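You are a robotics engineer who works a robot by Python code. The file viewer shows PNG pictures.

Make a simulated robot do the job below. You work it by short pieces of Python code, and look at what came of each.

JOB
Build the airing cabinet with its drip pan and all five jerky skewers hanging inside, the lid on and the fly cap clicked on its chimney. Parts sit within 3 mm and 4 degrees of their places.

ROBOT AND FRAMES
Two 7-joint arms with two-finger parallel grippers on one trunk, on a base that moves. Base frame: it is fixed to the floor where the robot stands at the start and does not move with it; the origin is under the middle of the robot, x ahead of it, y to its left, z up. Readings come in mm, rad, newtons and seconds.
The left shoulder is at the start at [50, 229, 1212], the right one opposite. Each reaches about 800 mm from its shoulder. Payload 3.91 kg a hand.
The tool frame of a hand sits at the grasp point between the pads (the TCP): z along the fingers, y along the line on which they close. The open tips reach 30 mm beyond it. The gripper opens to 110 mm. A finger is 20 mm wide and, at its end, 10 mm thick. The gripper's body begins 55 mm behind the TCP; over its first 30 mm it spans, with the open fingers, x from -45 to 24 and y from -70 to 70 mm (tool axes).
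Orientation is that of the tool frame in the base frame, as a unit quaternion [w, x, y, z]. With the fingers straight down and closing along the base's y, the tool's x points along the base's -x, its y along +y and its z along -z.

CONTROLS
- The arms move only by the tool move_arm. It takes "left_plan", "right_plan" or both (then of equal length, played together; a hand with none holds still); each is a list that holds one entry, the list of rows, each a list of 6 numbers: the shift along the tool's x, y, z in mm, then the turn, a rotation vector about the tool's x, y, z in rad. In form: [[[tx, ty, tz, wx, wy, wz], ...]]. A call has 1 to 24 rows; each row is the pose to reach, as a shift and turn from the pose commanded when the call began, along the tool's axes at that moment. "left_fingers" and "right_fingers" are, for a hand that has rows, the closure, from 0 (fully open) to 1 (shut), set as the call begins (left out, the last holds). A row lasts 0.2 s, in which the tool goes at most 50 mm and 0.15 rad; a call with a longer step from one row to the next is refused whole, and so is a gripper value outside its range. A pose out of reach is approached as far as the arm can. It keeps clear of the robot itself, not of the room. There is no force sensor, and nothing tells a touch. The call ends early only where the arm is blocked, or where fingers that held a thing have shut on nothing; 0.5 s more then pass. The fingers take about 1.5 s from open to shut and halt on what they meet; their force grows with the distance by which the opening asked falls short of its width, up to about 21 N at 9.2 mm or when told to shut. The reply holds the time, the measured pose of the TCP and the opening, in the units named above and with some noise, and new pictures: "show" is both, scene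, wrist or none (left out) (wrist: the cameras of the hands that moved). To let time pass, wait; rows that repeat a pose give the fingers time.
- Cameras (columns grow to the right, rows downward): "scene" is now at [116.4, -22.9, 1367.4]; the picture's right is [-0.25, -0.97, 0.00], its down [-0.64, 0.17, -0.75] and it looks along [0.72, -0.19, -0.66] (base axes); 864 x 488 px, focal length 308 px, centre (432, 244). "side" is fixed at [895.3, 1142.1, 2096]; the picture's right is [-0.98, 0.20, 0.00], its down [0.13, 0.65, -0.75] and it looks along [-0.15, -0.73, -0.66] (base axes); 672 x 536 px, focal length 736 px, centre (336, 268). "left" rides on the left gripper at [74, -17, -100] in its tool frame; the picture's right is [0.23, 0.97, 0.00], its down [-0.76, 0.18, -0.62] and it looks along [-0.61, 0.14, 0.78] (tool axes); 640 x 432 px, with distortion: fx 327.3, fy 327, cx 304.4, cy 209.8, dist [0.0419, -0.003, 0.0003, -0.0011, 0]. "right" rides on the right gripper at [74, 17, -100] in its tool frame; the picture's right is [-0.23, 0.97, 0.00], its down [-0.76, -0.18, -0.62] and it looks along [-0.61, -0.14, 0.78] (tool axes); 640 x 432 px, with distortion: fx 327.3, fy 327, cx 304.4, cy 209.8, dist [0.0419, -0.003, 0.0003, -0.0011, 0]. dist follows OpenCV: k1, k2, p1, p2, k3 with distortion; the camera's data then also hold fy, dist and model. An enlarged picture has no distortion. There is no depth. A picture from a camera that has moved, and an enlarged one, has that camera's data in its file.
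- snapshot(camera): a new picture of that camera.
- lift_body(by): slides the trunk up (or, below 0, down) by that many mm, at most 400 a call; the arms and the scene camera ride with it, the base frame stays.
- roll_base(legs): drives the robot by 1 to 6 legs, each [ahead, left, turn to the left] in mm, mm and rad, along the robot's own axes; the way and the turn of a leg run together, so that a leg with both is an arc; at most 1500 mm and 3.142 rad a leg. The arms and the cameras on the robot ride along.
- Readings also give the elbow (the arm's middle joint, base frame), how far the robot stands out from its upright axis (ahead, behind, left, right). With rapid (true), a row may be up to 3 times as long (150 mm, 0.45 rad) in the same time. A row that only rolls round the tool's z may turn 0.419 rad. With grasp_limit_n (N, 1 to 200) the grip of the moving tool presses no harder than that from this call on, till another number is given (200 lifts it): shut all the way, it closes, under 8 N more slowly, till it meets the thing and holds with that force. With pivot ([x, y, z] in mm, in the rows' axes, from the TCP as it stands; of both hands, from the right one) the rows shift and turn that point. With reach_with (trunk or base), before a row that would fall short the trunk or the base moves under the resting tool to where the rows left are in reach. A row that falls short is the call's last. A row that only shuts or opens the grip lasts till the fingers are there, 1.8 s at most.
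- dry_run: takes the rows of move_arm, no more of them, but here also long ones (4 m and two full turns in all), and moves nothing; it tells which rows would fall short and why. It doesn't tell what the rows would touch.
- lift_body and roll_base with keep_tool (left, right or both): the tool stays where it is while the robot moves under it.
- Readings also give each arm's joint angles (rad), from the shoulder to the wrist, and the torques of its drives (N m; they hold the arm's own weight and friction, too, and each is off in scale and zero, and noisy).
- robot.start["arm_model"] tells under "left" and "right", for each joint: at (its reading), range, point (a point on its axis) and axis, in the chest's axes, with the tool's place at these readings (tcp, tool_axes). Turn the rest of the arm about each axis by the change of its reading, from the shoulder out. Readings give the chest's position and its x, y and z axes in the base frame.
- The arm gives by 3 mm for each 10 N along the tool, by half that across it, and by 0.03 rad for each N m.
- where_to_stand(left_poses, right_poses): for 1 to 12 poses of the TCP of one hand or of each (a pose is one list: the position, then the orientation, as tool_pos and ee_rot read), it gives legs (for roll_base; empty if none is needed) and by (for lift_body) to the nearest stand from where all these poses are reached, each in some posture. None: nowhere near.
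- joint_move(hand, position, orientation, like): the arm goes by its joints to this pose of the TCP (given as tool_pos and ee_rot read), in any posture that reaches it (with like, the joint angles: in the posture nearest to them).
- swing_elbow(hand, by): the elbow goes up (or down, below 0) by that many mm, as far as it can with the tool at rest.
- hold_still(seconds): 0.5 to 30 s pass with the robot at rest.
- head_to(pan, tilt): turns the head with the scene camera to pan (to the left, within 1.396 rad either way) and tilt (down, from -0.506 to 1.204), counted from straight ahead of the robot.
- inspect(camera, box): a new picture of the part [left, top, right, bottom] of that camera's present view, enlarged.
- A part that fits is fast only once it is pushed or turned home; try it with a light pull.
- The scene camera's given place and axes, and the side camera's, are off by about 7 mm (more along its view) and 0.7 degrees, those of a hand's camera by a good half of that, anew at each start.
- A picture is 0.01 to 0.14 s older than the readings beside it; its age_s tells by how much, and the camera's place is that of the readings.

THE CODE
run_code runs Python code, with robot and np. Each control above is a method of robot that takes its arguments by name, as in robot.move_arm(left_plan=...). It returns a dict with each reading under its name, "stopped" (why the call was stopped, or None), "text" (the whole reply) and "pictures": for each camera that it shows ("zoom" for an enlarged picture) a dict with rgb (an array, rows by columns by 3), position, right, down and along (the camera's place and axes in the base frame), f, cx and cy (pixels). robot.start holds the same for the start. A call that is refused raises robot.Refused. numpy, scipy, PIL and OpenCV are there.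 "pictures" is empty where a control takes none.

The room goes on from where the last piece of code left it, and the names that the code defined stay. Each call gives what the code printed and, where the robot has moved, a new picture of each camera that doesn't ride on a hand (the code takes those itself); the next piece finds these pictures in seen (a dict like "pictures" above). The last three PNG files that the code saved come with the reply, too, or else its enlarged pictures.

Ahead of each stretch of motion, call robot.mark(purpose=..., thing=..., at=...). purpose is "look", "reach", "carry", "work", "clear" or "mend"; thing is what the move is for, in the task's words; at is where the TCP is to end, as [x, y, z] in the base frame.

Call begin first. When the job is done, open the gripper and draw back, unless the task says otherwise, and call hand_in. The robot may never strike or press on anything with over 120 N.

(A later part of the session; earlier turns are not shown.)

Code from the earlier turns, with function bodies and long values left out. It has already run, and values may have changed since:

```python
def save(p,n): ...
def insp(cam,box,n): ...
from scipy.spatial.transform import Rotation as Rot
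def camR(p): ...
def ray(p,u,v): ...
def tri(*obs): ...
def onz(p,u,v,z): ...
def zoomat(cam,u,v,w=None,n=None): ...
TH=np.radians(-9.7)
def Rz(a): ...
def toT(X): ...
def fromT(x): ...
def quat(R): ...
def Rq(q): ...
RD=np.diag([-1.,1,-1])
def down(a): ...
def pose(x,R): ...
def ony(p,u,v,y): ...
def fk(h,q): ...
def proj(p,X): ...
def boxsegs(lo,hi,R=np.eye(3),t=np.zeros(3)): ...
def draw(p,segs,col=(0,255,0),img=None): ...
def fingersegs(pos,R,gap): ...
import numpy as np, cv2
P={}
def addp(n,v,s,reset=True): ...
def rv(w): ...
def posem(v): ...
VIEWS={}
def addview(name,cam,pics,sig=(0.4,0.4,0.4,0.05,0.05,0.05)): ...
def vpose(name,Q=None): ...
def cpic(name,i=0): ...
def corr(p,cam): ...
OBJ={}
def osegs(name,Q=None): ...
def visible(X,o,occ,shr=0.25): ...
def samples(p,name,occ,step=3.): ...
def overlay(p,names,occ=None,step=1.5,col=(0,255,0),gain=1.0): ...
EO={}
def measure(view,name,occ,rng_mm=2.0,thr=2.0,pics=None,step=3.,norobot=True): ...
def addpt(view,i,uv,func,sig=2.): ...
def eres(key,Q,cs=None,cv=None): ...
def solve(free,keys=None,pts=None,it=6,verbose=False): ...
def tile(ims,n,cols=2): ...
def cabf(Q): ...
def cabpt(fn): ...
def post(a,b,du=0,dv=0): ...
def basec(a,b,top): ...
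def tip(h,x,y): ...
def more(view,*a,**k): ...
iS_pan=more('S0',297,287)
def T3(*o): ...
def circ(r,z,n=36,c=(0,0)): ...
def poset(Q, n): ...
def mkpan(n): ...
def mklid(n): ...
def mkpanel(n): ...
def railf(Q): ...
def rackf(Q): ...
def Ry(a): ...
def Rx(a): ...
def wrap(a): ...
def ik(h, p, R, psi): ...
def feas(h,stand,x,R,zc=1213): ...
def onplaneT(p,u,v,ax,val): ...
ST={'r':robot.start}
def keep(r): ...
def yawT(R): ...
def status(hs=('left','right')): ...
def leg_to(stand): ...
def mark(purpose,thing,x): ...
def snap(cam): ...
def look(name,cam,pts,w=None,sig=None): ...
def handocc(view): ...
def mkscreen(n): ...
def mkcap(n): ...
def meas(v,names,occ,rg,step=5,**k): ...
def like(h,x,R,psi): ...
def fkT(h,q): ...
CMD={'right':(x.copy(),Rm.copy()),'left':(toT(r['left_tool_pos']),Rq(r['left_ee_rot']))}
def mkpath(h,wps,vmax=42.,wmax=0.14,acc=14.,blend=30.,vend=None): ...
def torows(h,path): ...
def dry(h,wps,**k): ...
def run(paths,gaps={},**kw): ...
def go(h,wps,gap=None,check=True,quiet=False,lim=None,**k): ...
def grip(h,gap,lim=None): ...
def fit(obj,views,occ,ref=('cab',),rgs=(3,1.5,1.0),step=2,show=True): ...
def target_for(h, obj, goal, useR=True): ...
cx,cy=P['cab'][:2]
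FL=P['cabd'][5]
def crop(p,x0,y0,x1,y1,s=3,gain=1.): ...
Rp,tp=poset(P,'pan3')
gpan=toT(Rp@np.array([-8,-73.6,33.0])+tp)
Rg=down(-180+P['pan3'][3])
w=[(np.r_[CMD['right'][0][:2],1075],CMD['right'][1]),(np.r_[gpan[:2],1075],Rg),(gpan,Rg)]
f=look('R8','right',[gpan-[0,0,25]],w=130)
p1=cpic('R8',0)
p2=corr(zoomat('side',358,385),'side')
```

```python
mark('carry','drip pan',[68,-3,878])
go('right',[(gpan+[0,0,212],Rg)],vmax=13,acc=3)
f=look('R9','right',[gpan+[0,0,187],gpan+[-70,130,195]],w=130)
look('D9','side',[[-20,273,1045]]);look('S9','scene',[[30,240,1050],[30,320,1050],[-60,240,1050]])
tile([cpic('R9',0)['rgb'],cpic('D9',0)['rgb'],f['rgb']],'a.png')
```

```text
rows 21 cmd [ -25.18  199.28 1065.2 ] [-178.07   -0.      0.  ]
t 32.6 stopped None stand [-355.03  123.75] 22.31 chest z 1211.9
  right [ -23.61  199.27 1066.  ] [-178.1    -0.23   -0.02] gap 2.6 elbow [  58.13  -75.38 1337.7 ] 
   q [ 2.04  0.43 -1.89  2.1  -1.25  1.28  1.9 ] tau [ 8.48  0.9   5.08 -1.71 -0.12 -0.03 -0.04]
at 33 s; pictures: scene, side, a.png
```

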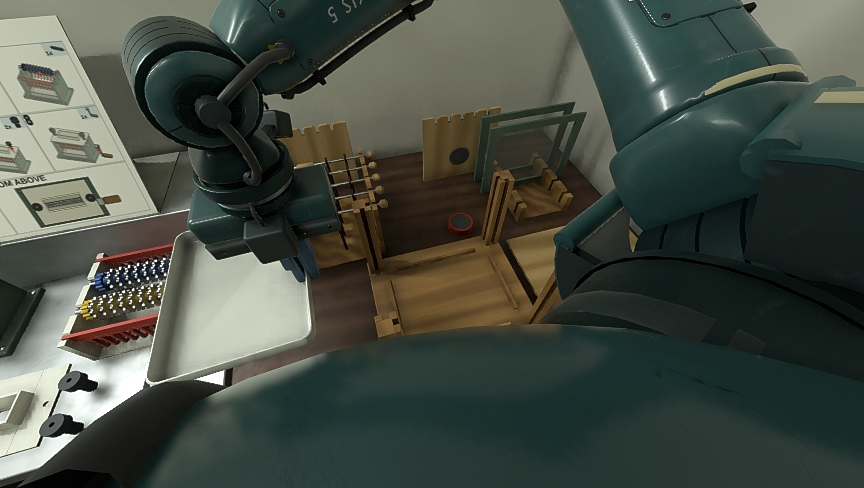

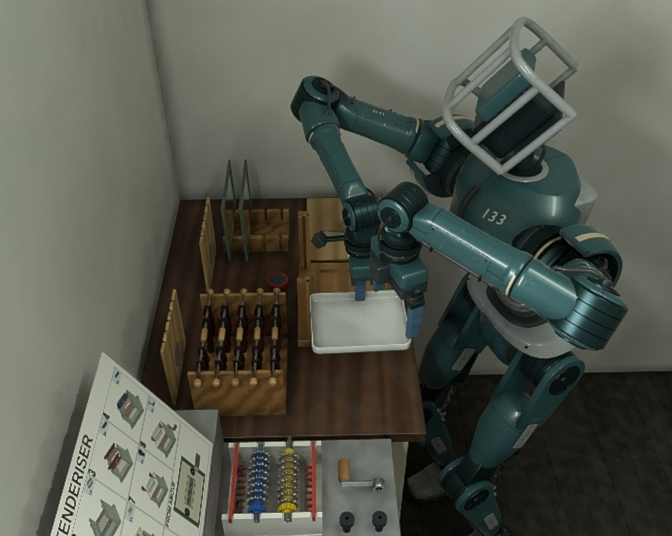

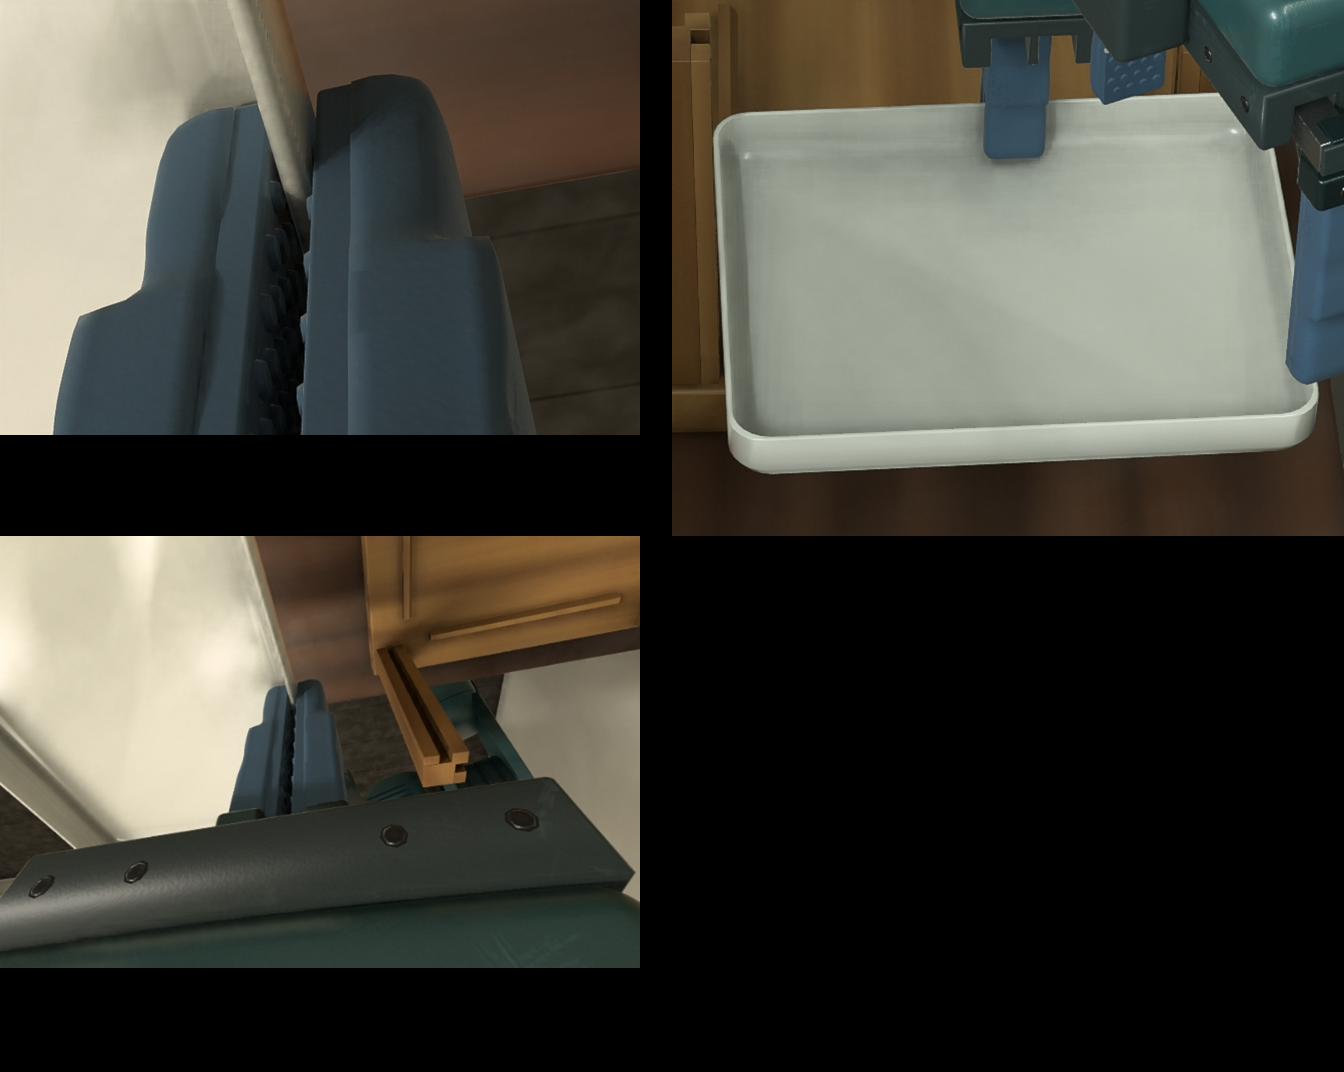

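```python
addp('pan4',[-18,274,212,1.9,0,0],[3,3,3,2,2,2]);mkpan('pan4')
fit('pan4',['D9','S9'],['cab'])
xp,Rpl=target_for('right','pan4',[cx,cy,FL,90],useR=False);print(xp,yawT(Rpl))
go('right',[(np.r_[xp[:2],1066],Rpl)],vmax=13,wmax=0.085,acc=3)
f=look('R10','right',[[-5,-90,1040],[-80,0,1040],[-100,-110,950],[90,-110,950]],w=200)
look('D10','side',[[-5,5,1045],[-5,100,950]]);look('S10','scene',[[50,70,1040],[50,-70,1040],[-70,70,1040]])
addp('pan5',[cx,cy,213,90,0,0],[3,3,3,2,2,2]);mkpan('pan5')
fit('pan5',['D10','S10','R10'],['cab'])
tile([overlay(cpic('S10',0),['pan5']),overlay(cpic('D10',0),['pan5']),f['rgb']],'a.png')
```

```text
pan4 [-19.08 274.23 211.36   1.85   0.06   0.12] +- [0.1  0.4  0.41 0.11 0.09 0.15]
v_S9 [ 0.03  0.05  0.02  0.   -0.    0.  ] +- [0.38 0.36 0.38 0.05 0.05 0.05]
('D9', 'pan4') 176 med mm 0.04; ('D9', 'cab') 524 med mm 0.16; ('S9', 'pan4') 36 med mm 0.07; 
[ 69.41  -3.13 875.74] [-89.92  -0.     0.  ]
rows 23 cmd [  69.41   -3.13 1066.  ] [-89.92  -0.     0.  ]
t 37.7 stopped None stand [-355.03  123.75] 22.31 chest z 1212.3
  right [  70.16   -2.11 1066.4 ] [-89.96   0.03  -0.32] gap 2.6 elbow [  -9.18 -292.33 1260.9 ] 
   q [ 2.02  1.23 -1.91  2.23 -1.41  1.55 -0.21] tau [ 6.29 -1.78  4.66 -0.55  0.11  0.13  0.05]
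pan5 [ -4.39   7.24 212.96  90.16  -0.6   -0.26] +- [0.15 0.12 0.15 0.09 0.09 0.08]
v_S10 [ 0.09 -0.01  0.06  0.01 -0.02 -0.01] +- [0.26 0.25 0.26 0.03 0.03 0.03]
v_R10 [ 0.14 -0.01  0.02  0.    0.02  0.  ] +- [0.19 0.32 0.34 0.05 0.04 0.05]
('D10', 'pan5') 165 med mm 0.07; ('D10', 'cab') 1676 med mm 0.16; ('S10', 'pan5') 219 med mm 0.05; ('S10', 'cab') 590 med mm 0.16; ('R10', 'pan5') 1 med mm 0.48; ('R10', 'cab') 232 med mm 0.08;
at 38 s; pictures: scene, side, a.png
```

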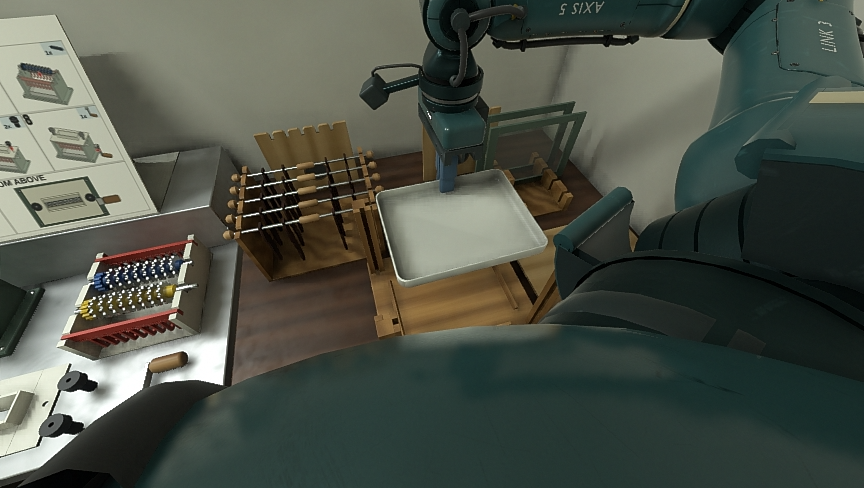

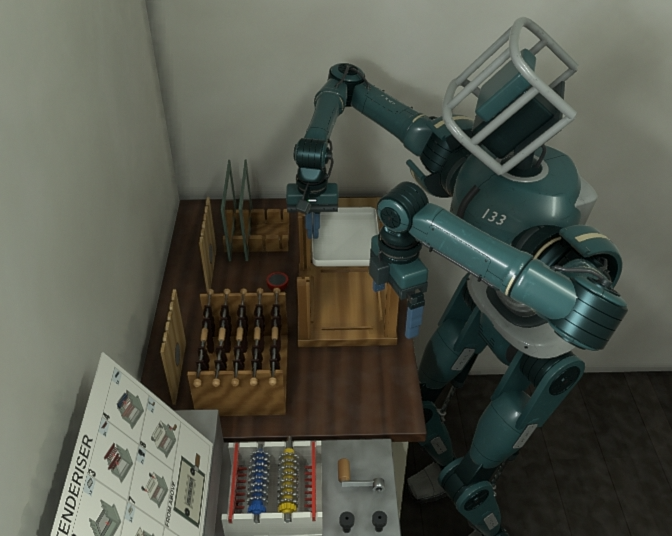

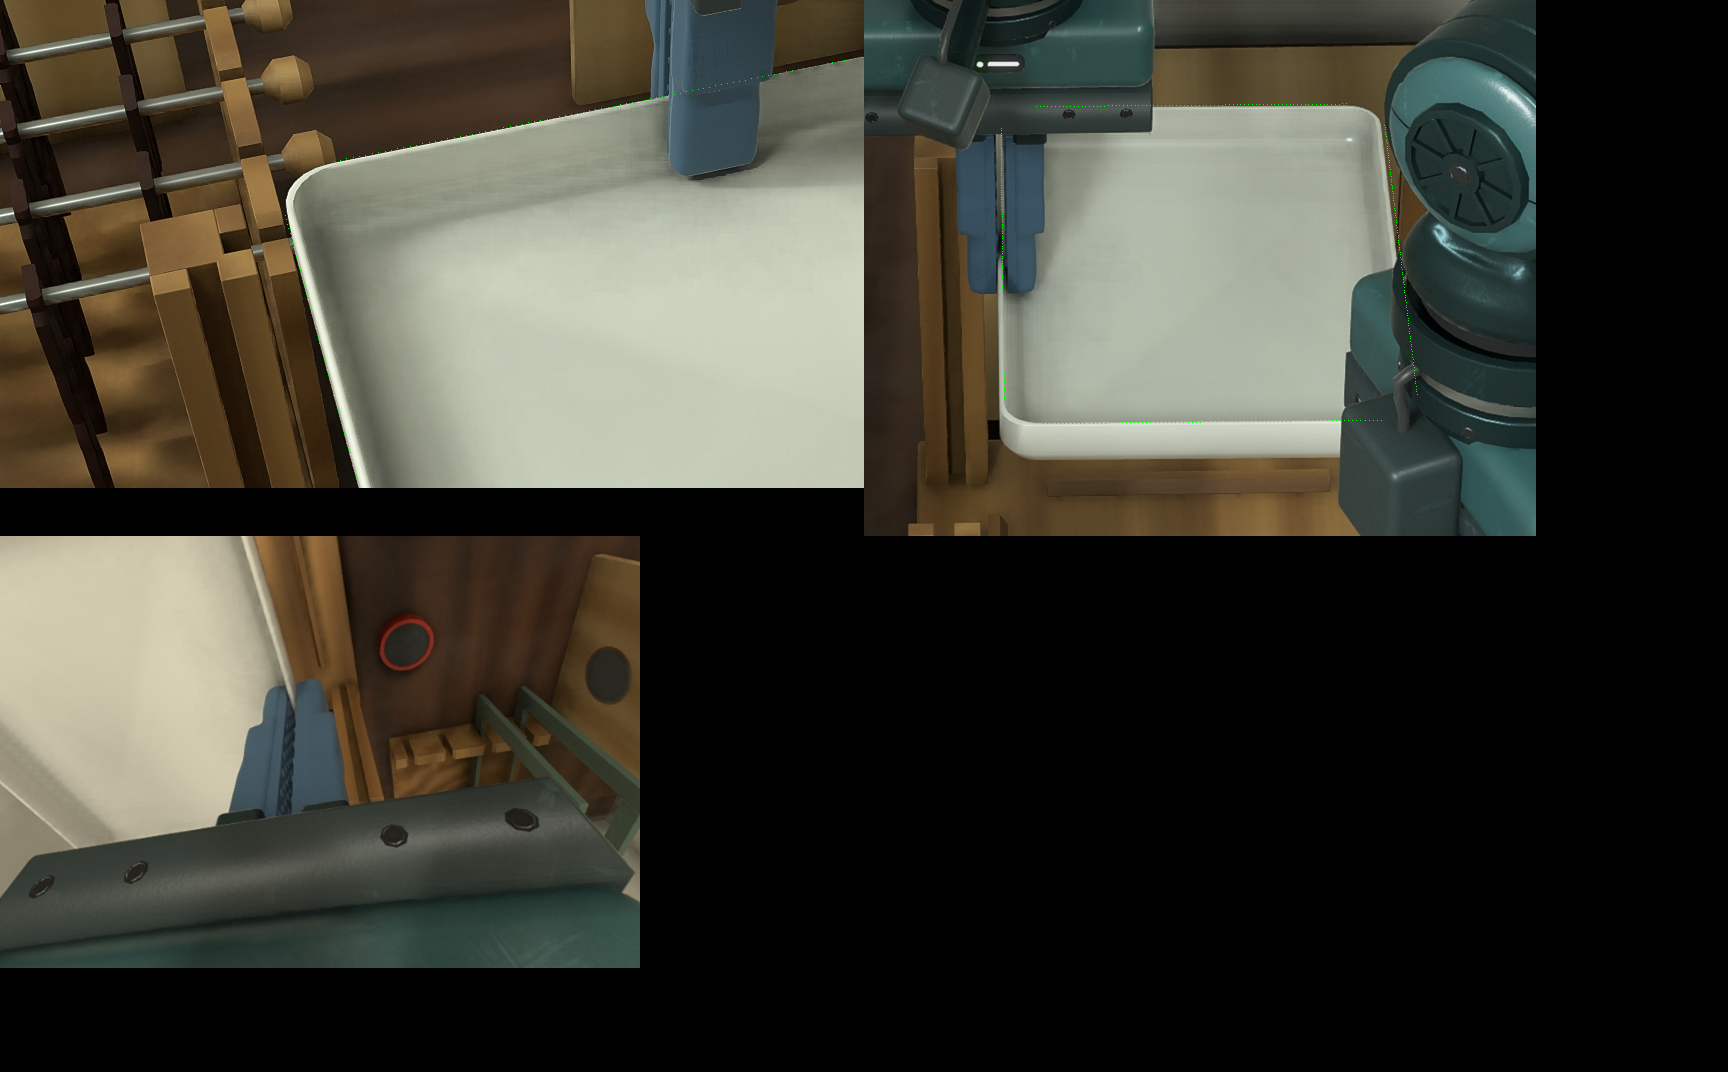

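```python
xp=np.array([69.2,-3.8,877.3])
go('right',[(xp,Rpl)],vmax=14,acc=(3,2.5))
look('D11','side',[[-5,5,860]]);look('S11','scene',[[40,60,860],[40,-60,860],[-20,60,860]])
addp('pan6',[cx,cy,FL+1,90,0,0],[3,3,2,2,1,1]);mkpan('pan6')
fit('pan6',['D11','S11'],['cab'])
tile([overlay(cpic('S11',0),['pan6']),overlay(cpic('D11',0),['pan6'])],'a.png')
```

```text
rows 19 cmd [ 69.2  -3.8 877.3] [-89.92  -0.     0.  ]
t 41.6 stopped None stand [-355.03  123.75] 22.31 chest z 1213.0
  right [ 69.36  -2.75 880.6 ] [-89.96   0.09  -0.07] gap 2.6 elbow [  21.13 -258.94 1207.3 ] 
   q [ 1.63  1.11 -2.16  2.12 -1.85  1.1  -0.12] tau [ 5.21 -0.89  3.62  0.96 -0.24 -0.52 -0.01]
pan6 [-3.55  5.58 25.46 90.08 -0.58  0.17] +- [0.12 0.09 0.15 0.09 0.13 0.08]
v_S11 [ 0.49 -0.07 -0.05  0.01  0.01  0.  ] +- [0.21 0.17 0.22 0.02 0.03 0.02]
('D11', 'pan6') 148 med mm 0.10; ('D11', 'cab') 829 med mm 0.12; ('S11', 'pan6') 264 med mm 0.05; ('S11', 'cab') 808 med mm 0.11;
at 42 s; pictures: scene, side, a.png
```

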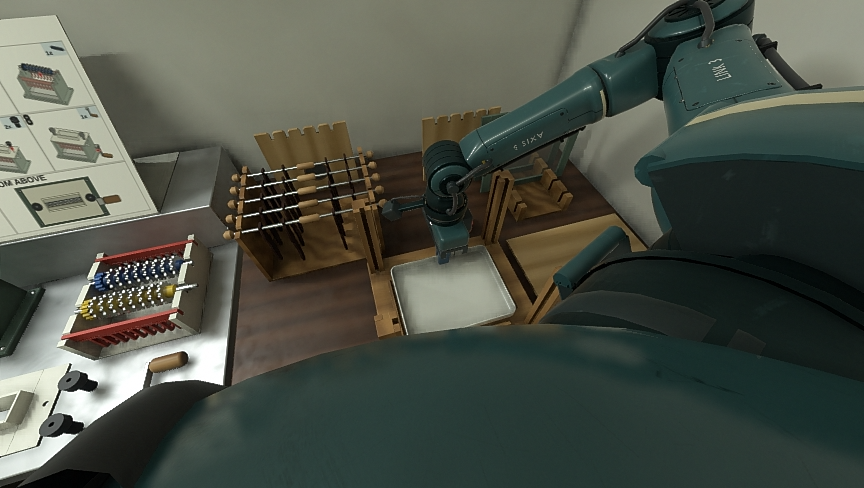

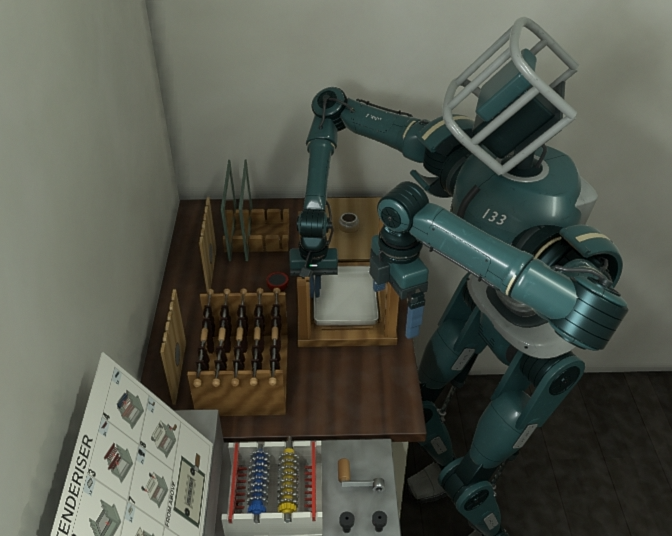

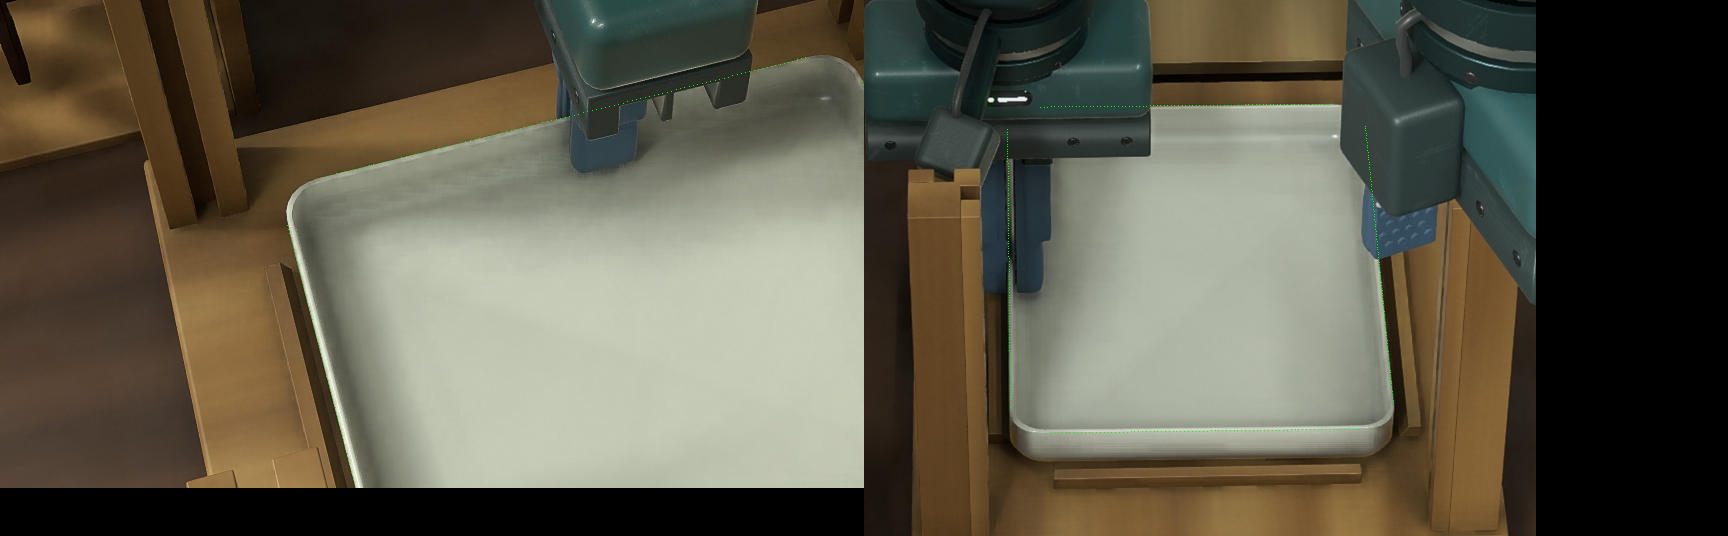

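```python
mark('clear','drip pan',[69,-3,1075])
run({'right':[(xp+[0,0,3.5],Rpl)]*3},{'right':22});status(('right',))
def ongrip(obj,off,a):
    R,t=poset(P,obj);return toT(R@np.array(off,float)+t),R@Rz(np.radians(a))@RD
gA,RA=ongrip('sA0',[0,0,161.5],-90);preA,_=ongrip('sA0',[0,0,240],-90);print(gA,yawT(RA))
mark('reach','mesh screen',gA)
w=[(np.r_[xp[:2],1075],Rpl),(preA,RA),(gA,RA)]
go('right',w,blend=[35,30],vmax=45,acc=(16,7))
look('D12','side',[[-5,5,860]]);look('S12','scene',[[40,60,860],[40,-60,860],[-20,60,860]])
addp('pan7',[cx,cy,FL,90,0,0],[3,3,2,2,1,1]);mkpan('pan7')
fit('pan7',['D12','S12'],['cab'])
f=look('R12','right',[gA-[0,0,15],gA+[0,0,-160]],w=160)
tile([overlay(cpic('S12',0),['pan7']),overlay(cpic('D12',0),['pan7']),overlay(cpic('R12',0),['sA0','sB0']),overlay(corr(f,'right'),['sA0','sB0','pR0'])],'a.png')
```

```text
t 42.3 stopped None stand [-354.93  123.77] 22.31 chest z 1213.5
  right [ 68.69  -4.19 880.6 ] [-89.96   0.01  -0.16] gap 21.4 elbow [  19.33 -267.97 1209.7 ] 
   q [ 1.63  1.12 -2.16  2.12 -1.85  1.1  -0.12] tau [ 6.29  0.53  4.25  1.09  0.01  0.04 -0.04]
[ 250.31 -269.12  989.63] [-89.93  -0.     1.29]
rows 18 cmd [ 250.31 -269.12  989.63] [-89.93  -0.     1.29]
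t 46.2 stopped None stand [-355.03  123.75] 22.31 chest z 1213.1
  right [ 250.85 -268.07  988.8 ] [-89.96  -0.29   1.44] gap 21.4 elbow [ -33.67 -317.61 1223.6 ] 
   q [ 1.85  1.37 -2.03  1.24 -1.45  1.44 -1.33] tau [ 6.09 -2.45  4.76 -0.33 -0.1   0.02  0.02]
pan7 [-4.13  5.65 24.17 90.01  0.1   0.09] +- [0.1  0.09 0.14 0.07 0.11 0.06]
v_S12 [ 0.35 -0.01  0.14 -0.    0.    0.01] +- [0.2  0.18 0.22 0.02 0.03 0.02]
('D12', 'pan7') 206 med mm 0.10; ('D12', 'cab') 1165 med mm 0.14; ('S12', 'pan7') 316 med mm 0.05; ('S12', 'cab') 848 med mm 0.12;
at 46 s; pictures: scene, side, a.png
```

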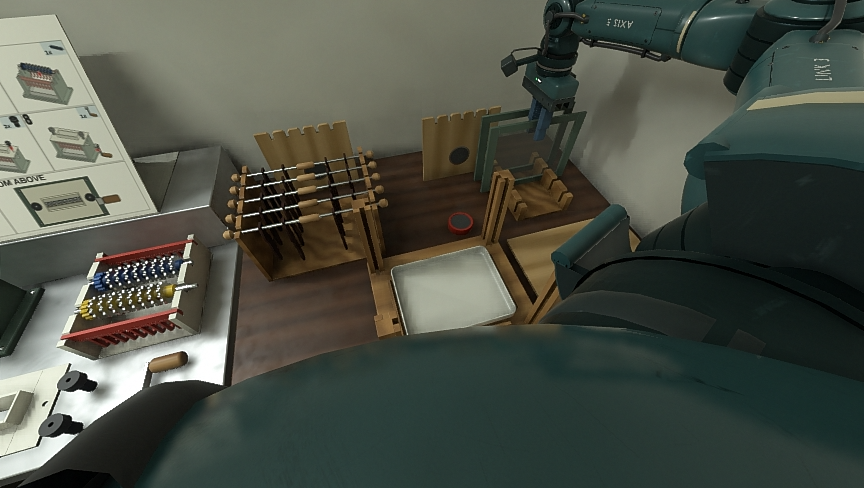

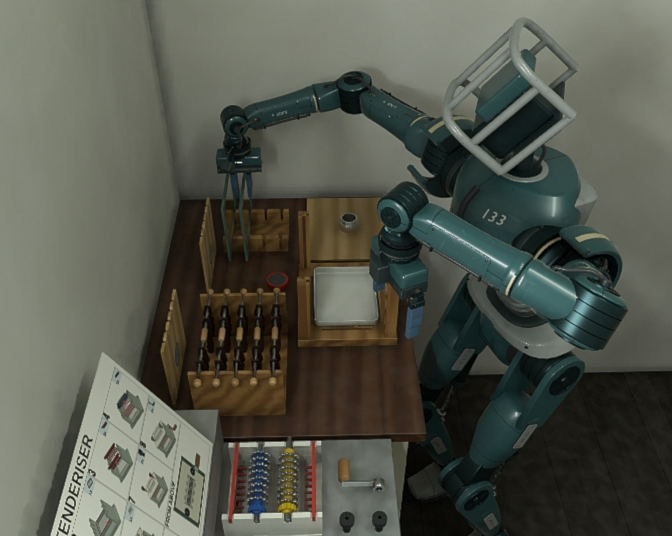

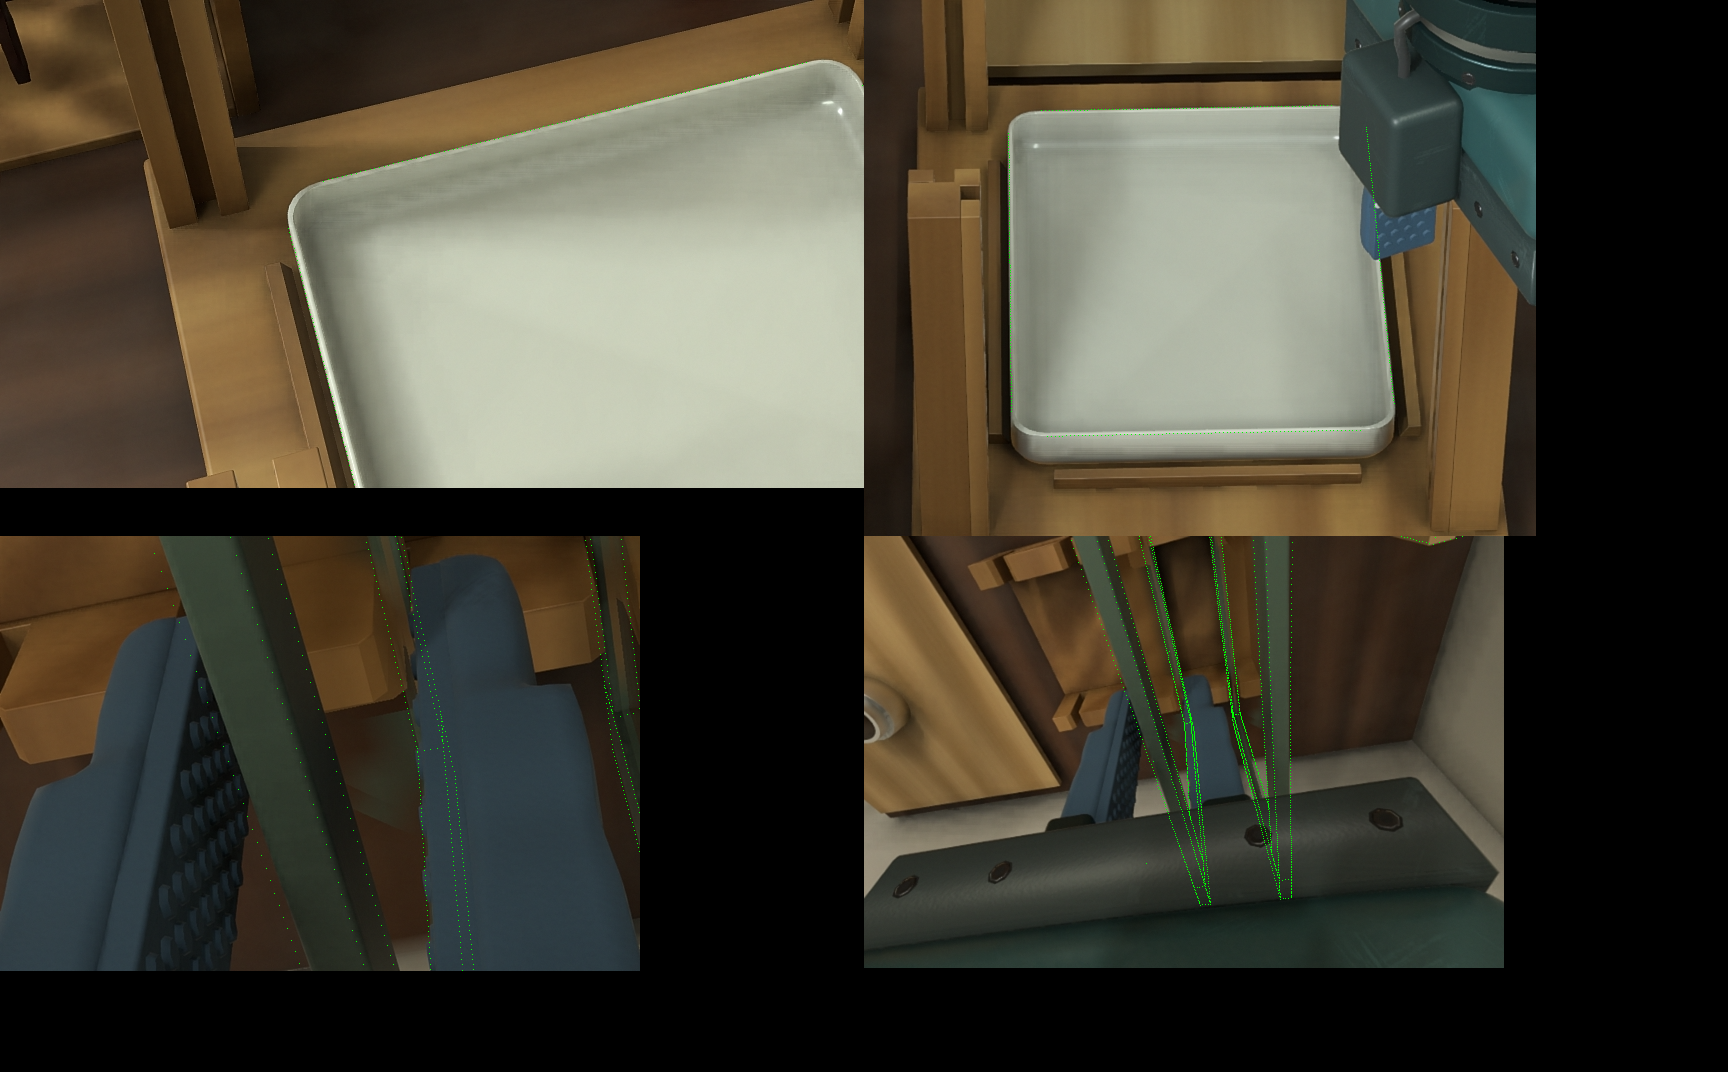

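```python
addp('pand',[95,75,20,1.8],[2,2,3,.3])
def mkpan(n):
    def f(Q):
        R,t=poset(Q,n);a0,b0,h,w=Q['pand'];r=16;S=[]
        for a,b in ((a0,b0),(a0-w,b0-w)):
            S+=[[[s*a,-b+r,h],[s*a,b-r,h]] for s in (1,-1)]+[[[-a+r,s*b,h],[a-r,s*b,h]] for s in (1,-1)]
        return R,t,[],S
    OBJ[n]=f
for k in [k for k in EO if k[1].startswith('pan')]: EO.pop(k)
for n in ('pan0','pan3','pan7'): mkpan(n)
def sil(v,n):
    # keep only true silhouettes: outer edge of far walls, inner edge of near walls
    E=EO.get((v,n))
    if E is None: return
    R,t=poset(P,n);c=R.T@(vpose(v)[1]-t);a,b=P['pand'][:2]
    out=[c[0]-a,-c[0]-a,c[1]-b,-c[1]-b];ok=[k for k in range(4) if out[k]<-5]
    EO[(v,n)]=E[np.isin(E[:,0],ok)]
    if not len(EO[(v,n)]): EO.pop((v,n))
sets={'pan0':['S0','D0','L0','S1','R1','R2'],'pan7':['D12','S12']}
addp('pan7',[cx,cy,FL,90,0,0],[3,3,3,2,1,1])
for rg in (3,2,1):
    for n,vs in sets.items():
        for v in vs: meas(v,[n],['cab'],rg,step=2);sil(v,n)
    solve(['pand','pan0','pan7'],keys=[(v,n) for n,vs in sets.items() for v in vs],pts=[],verbose=rg==1)
tile([crop(dict(rgb=overlay(cpic('D12',0),['pan7'])),110,330,390,510),crop(cpic('D11',0),110,330,390,510),crop(cpic('D12',0),330,330,610,510),crop(dict(rgb=overlay(cpic('S12',0),['pan7'])),230,150,510,330)],'a.png')
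```

```text
pand [94.89 74.87 18.64  1.8 ] +- [0.1  0.07 0.15 0.3 ]
pan0 [-20.15 279.59   0.     1.29] +- [0.09 0.06 0.06]
pan7 [-3.99  5.15 23.83 90.09  0.05 -0.03] +- [0.11 0.2  0.29 0.09 0.21 0.16]
('S0', 'pan0') 276 med mm 0.04; ('D0', 'pan0') 118 med mm 0.01; ('L0', 'pan0') 240 med mm 0.05; ('S1', 'pan0') 106 med mm 0.02; ('R1', 'pan0') 1 med mm 0.12; ('R2', 'pan0') 1 med mm 0.19; ('D12', 'pan7') 145 med mm 0.07; ('S12', 'pan7') 174 med mm 0.02;
at 46 s; pictures: a.png
```

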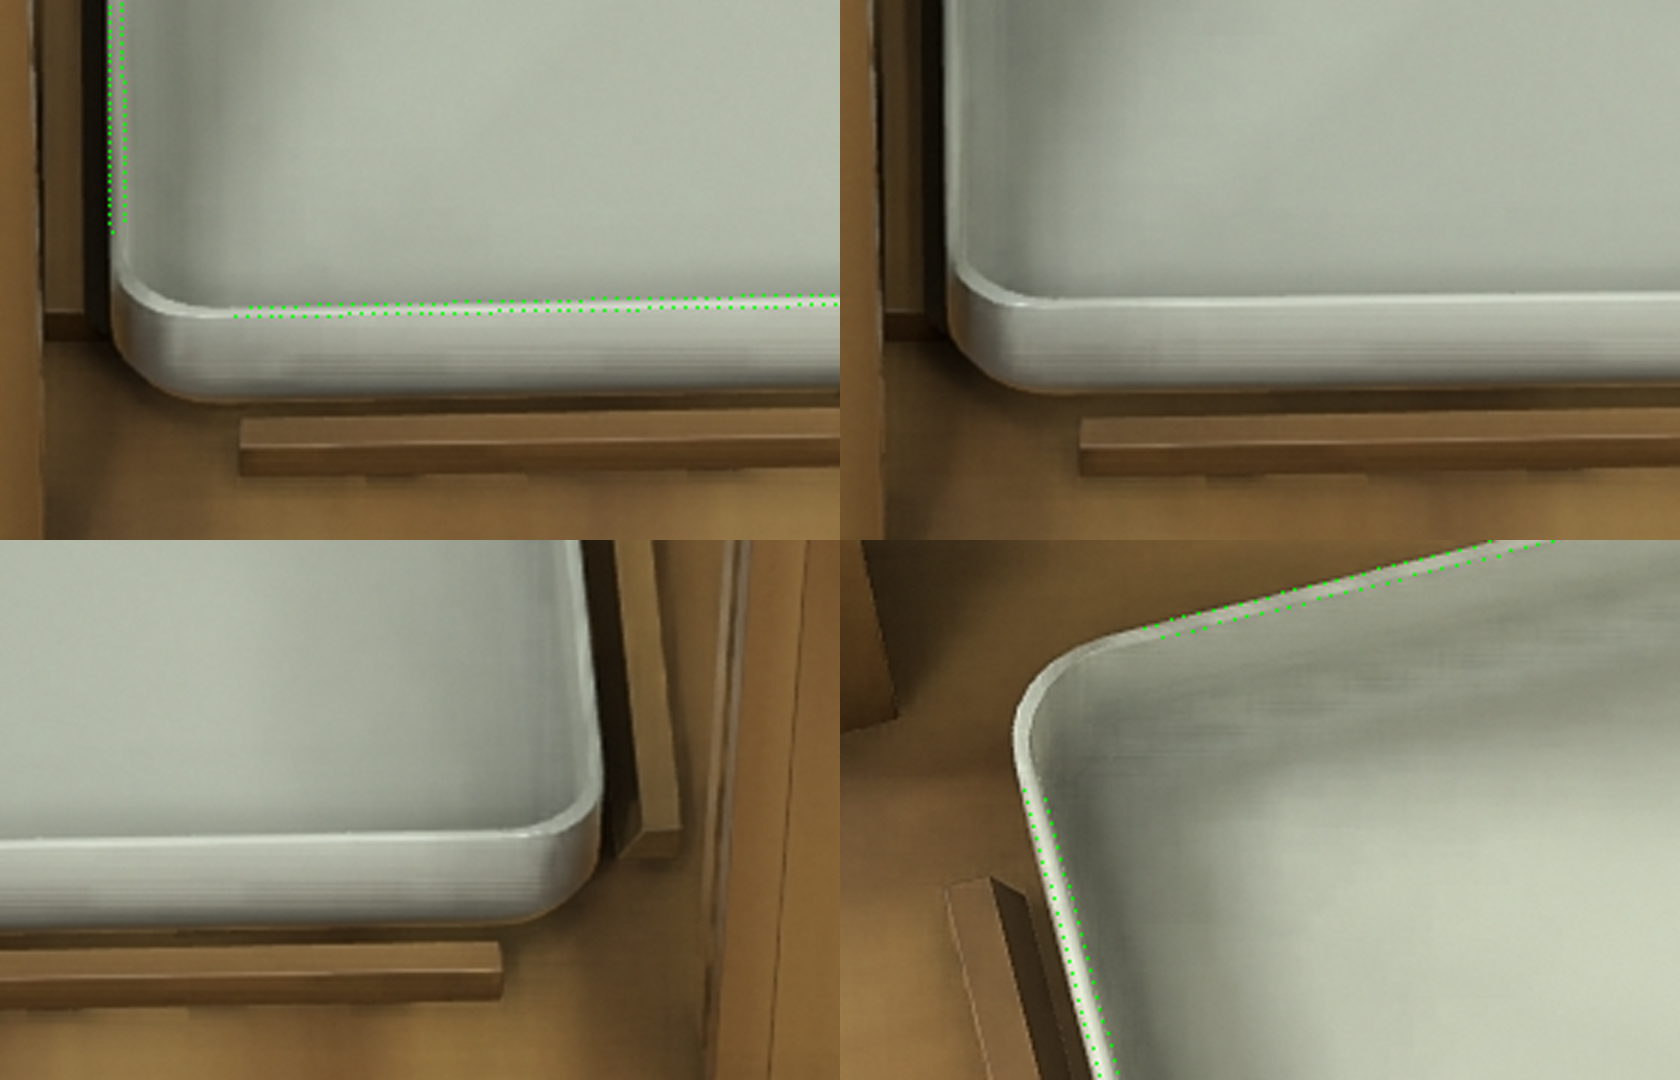

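```python
FL=23.9;ZT=P['cab'][2];PT=P['cabd'][2]
def cabf(Q):
    R,t=posem(Q['cab']);pu,pv,H,bu,bv,bh=Q['cabd'];g0,g1,gb,pw=Q['grv'];bx=[[[-bu,-bv,0],[bu,bv,bh]]]
    for a in (-1,1):
        for b in (-1,1):
            for (u0,u1,v0,v1) in [(0,gb,0,gb),(0,g0,gb,pw),(gb,pw,0,g0),(g1,pw,g1,pw)]:
                bx.append([[a*(pu-u0),b*(pv-v0),23.9],[a*(pu-u1),b*(pv-v1),H]])
    return R,t,bx,None
OBJ['cab']=cabf
OBJ['panbox']=lambda Q:(*poset(Q,'pan7'),[[[-95,-75,0],[95,75,18.7]]],None)
grip('right',0)
def toolpose(h,r=None):
    r=r or ST['r'];return Rq(r[h+'_ee_rot']),np.array(r[h+'_tool_pos'])
def inhand(h,obj):
    R,t=toolpose(h);Ro,to=poset(P,obj);return R.T@Ro,R.T@(to-t)
def predict(h,G):
    R,t=toolpose(h);Ro=Rz(TH).T@R@G[0];x=toT(t+R@G[1]);yaw=np.arctan2(Ro[1,0]-Ro[0,1],Ro[0,0]+Ro[1,1]);w=Rot.from_matrix(Rz(yaw).T@Ro).as_rotvec()
    return np.r_[x[:2],x[2]-P['cab'][2],np.degrees([yaw,w[0],w[1]])]
def toolfor(G,goal):
    g=np.array(goal,float);g[2]+=P['cab'][2];Ro,to=posem(g);R=Ro@G[0].T;return toT(to-R@G[1]),R
GA=inhand('right','sA0');print(GA)
GA=((Rz(np.radians(-90))@RD).T,np.array([GA[1][0],0,GA[1][2]]))
xh,Rh=toolfor(GA,[cx+98,cy,PT+7,0]);print(xh)
mark('carry','mesh screen',toolfor(GA,[cx+98,cy,FL,0])[0])
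up,_=ongrip('sA0',[0,0,235],-90)
w=[(up,RA),([150,-90,xh[2]+22],Rh),(xh+[0,0,22],Rh),(xh,Rh)]
go('right',w,blend=[20,50,15],vmax=30,acc=(5,4))
def hoverlook(tag,obj,mk,h,G,pts,occ,hpts=None,cams=('scene','side'),w=160):
    addp(obj,predict(h,G),[2,2,2,1,1,1]);mk(obj);vs=[]
    for c in cams:
        n={'scene':'S','side':'D','left':'L','right':'R'}[c]+tag;look(n,c,pts)
        if n in VIEWS: vs.append(n)
    n=h[0].upper()+tag;look(n,h,pts if hpts is None else hpts,w=w,sig=(.8,.8,.8,.07,.07,.07));vs.append(n)
    print('pred',P[obj]);return vs
zt=ZT+PT
ptsB=[[cx+98,cy+112,zt+30],[cx+98,cy-112,zt+30],[cx+98,cy+90,zt+150],[cx+98,cy-90,zt+150]]
hB=[[cx+98,cy+30,zt+7],[cx+98,cy-50,zt+7],[cx+98,cy-112,zt-60],[cx-98,cy-112,zt-20],[cx-98,cy-112,zt-140],[cx+110,cy,ZT+20]]
vs=hoverlook('13','sA1',mkscreen,'right',GA,ptsB,None,hB)
OCC=['cab','panbox']
tile([overlay(cpic('S13',0),['sA1','cab']),overlay(cpic('S13',1),['sA1','cab']),overlay(cpic('D13',0),['sA1','cab'],gain=1.4),overlay(corr(VIEWS['R13']['full'],'right'),['sA1','cab'])],'a.png')
```

```text
t 47.0 stopped None stand [-355.03  123.75] 22.31 chest z 1213.1
  right [ 250.64 -268.    988.8 ] [-89.79  -0.21   1.53] gap 5.7 elbow [ -33.67 -317.61 1223.6 ] 
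   q [ 1.85  1.37 -2.03  1.24 -1.45  1.44 -1.33] tau [ 5.93 -3.12  4.65 -0.76 -0.09 -0.1  -0.08]
(array([[-0.,  1., -0.],
       [ 1.,  0., -0.],
       [-0., -0., -1.]]), array([ -0.52,   0.32, 160.69]))
[  92.69    5.9  1180.57]
rows 22 cmd [  92.69    5.9  1180.57] [-90.  -0.   0.]
t 51.8 stopped None stand [-355.03  123.75] 22.31 chest z 1213.1
  right [  93.34    4.69 1179.6 ] [-89.96   0.07   0.09] gap 5.7 elbow [  -7.71 -268.84 1306.8 ] 
   q [ 2.22  1.1  -1.81  2.   -1.16  1.77 -0.28] tau [ 6.45 -2.72  4.44 -1.87 -0.19 -0.1   0.01]
pred [ 93.1    4.38 198.72   0.04   0.07   0.09]
at 52 s; pictures: scene, side, a.png
```

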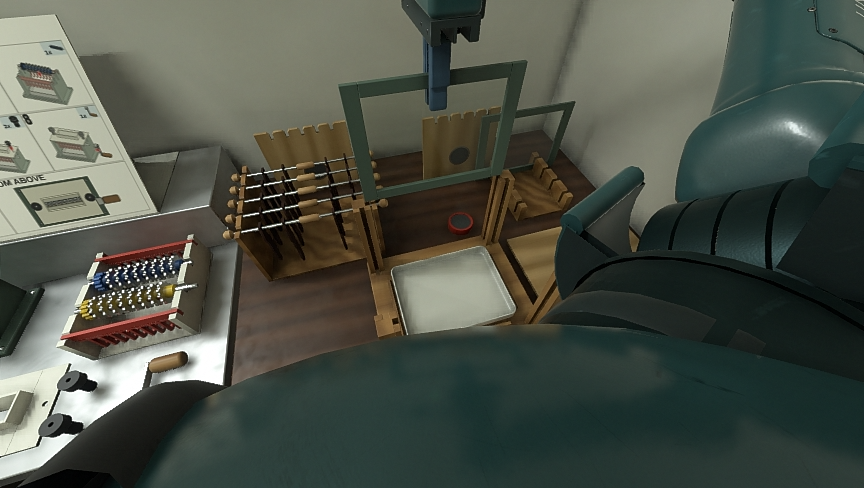

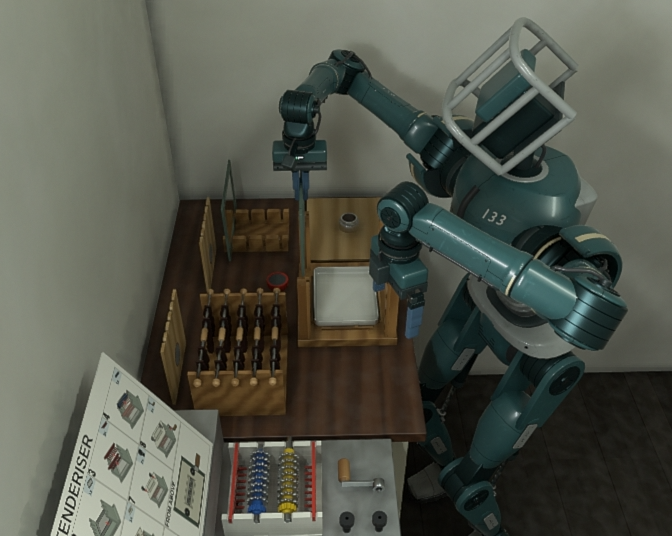

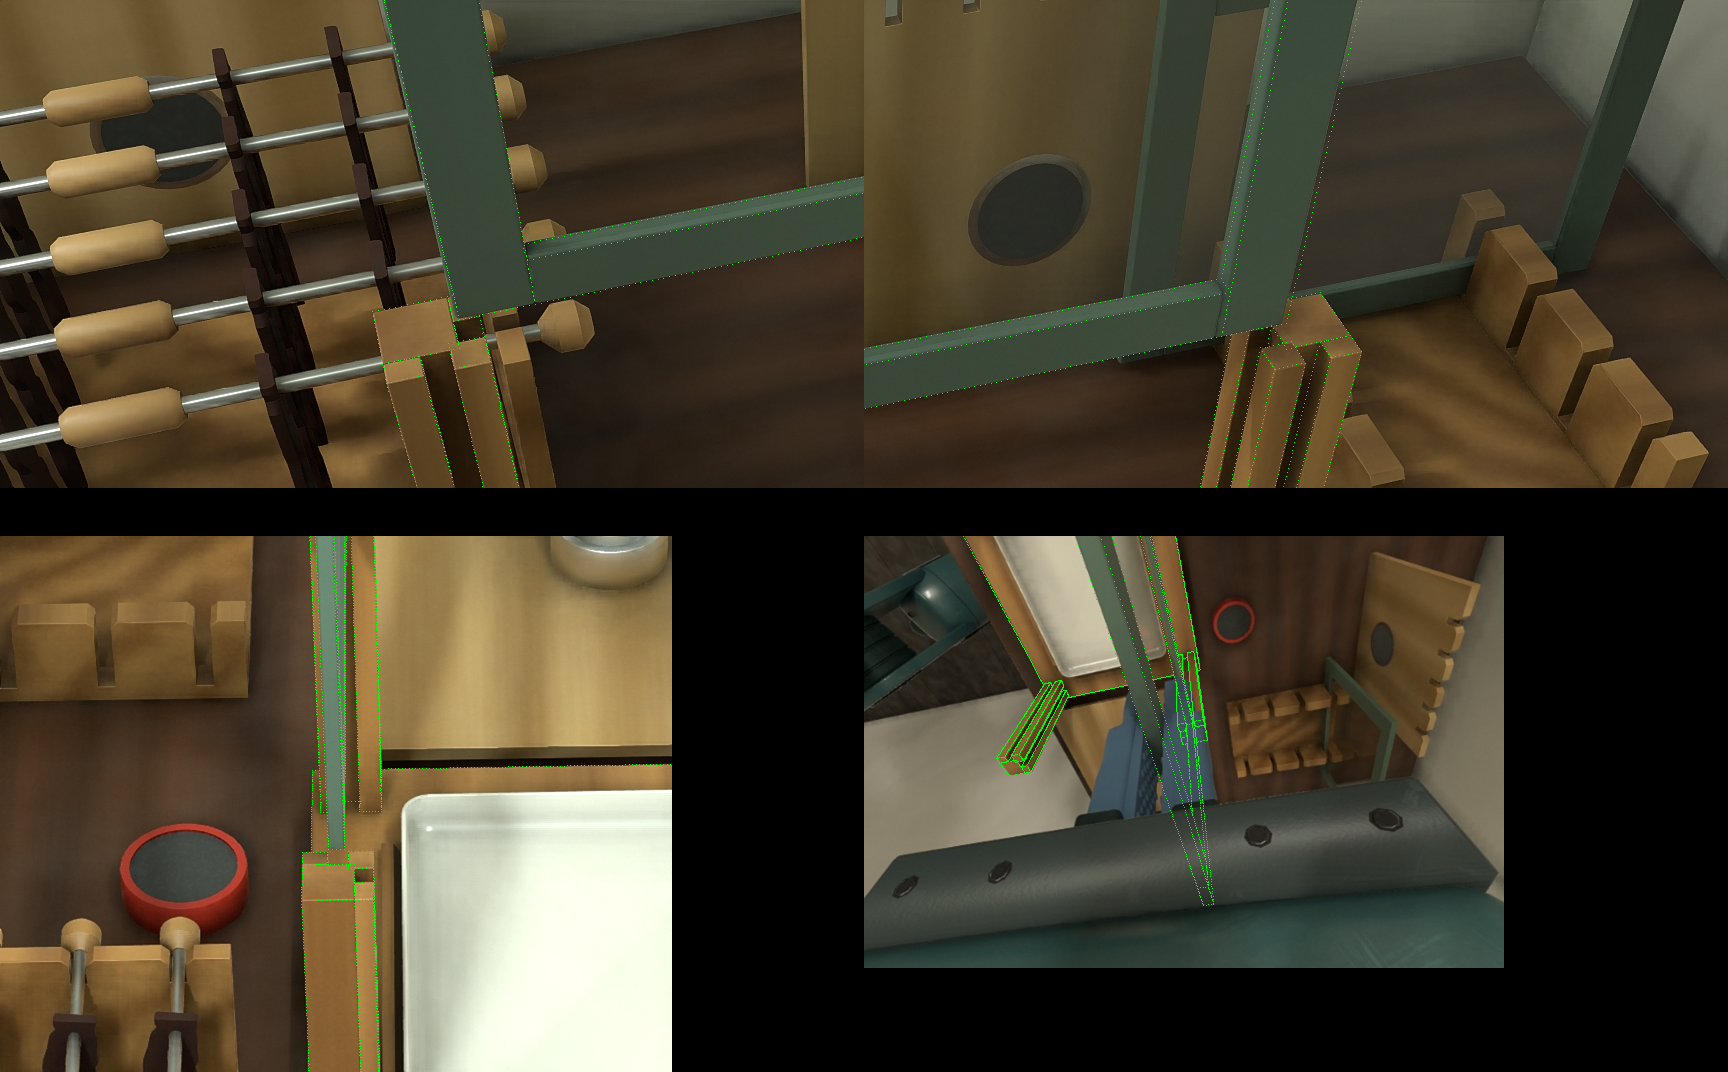

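```python
fit('sA1',vs,OCC+['sA1'],rgs=(2,1.2,0.8))
def corner_err(obj,goal,hw):
    R,t=poset(P,obj);g=np.array(goal,float);g[2]+=ZT;Rg_,tg=posem(g)
    return [toT(R@np.array([0,s*hw,0])+t)-toT(Rg_@np.array([0,s*hw,0])+tg) for s in (1,-1)]
print(corner_err('sA1',[cx+98,cy,PT,0],111.3))
tile([overlay(cpic('S13',0),['sA1','cab']),overlay(cpic('S13',1),['sA1','cab']),crop(dict(rgb=overlay(cpic('D13',0),['sA1','cab'],gain=1.4)),230,240,450,400),overlay(cpic('R13',0),['sA1','cab'])],'a.png')
```

```text
sA1 [ 93.01   5.47 199.28   0.1    0.3    0.1 ] +- [0.04 0.1  0.14 0.03 0.05 0.02]
v_S13 [-0.21  0.24  0.14  0.02 -0.04 -0.02] +- [0.25 0.26 0.23 0.03 0.03 0.03]
v_R13 [0.26 1.04 1.16 0.02 0.07 0.03] +- [0.1  0.29 0.19 0.03 0.02 0.03]
('S13', 'sA1') 768 med mm 0.12; ('S13', 'cab') 345 med mm 0.12; ('D13', 'sA1') 1167 med mm 0.15; ('D13', 'cab') 1559 med mm 0.18; ('R13', 'sA1') 343 med mm 0.11; ('R13', 'cab') 1516 med mm 0.13; 
[array([0.13, 0.09, 7.18]), array([0.5 , 0.09, 6.02])]
at 52 s; pictures: a.png
```

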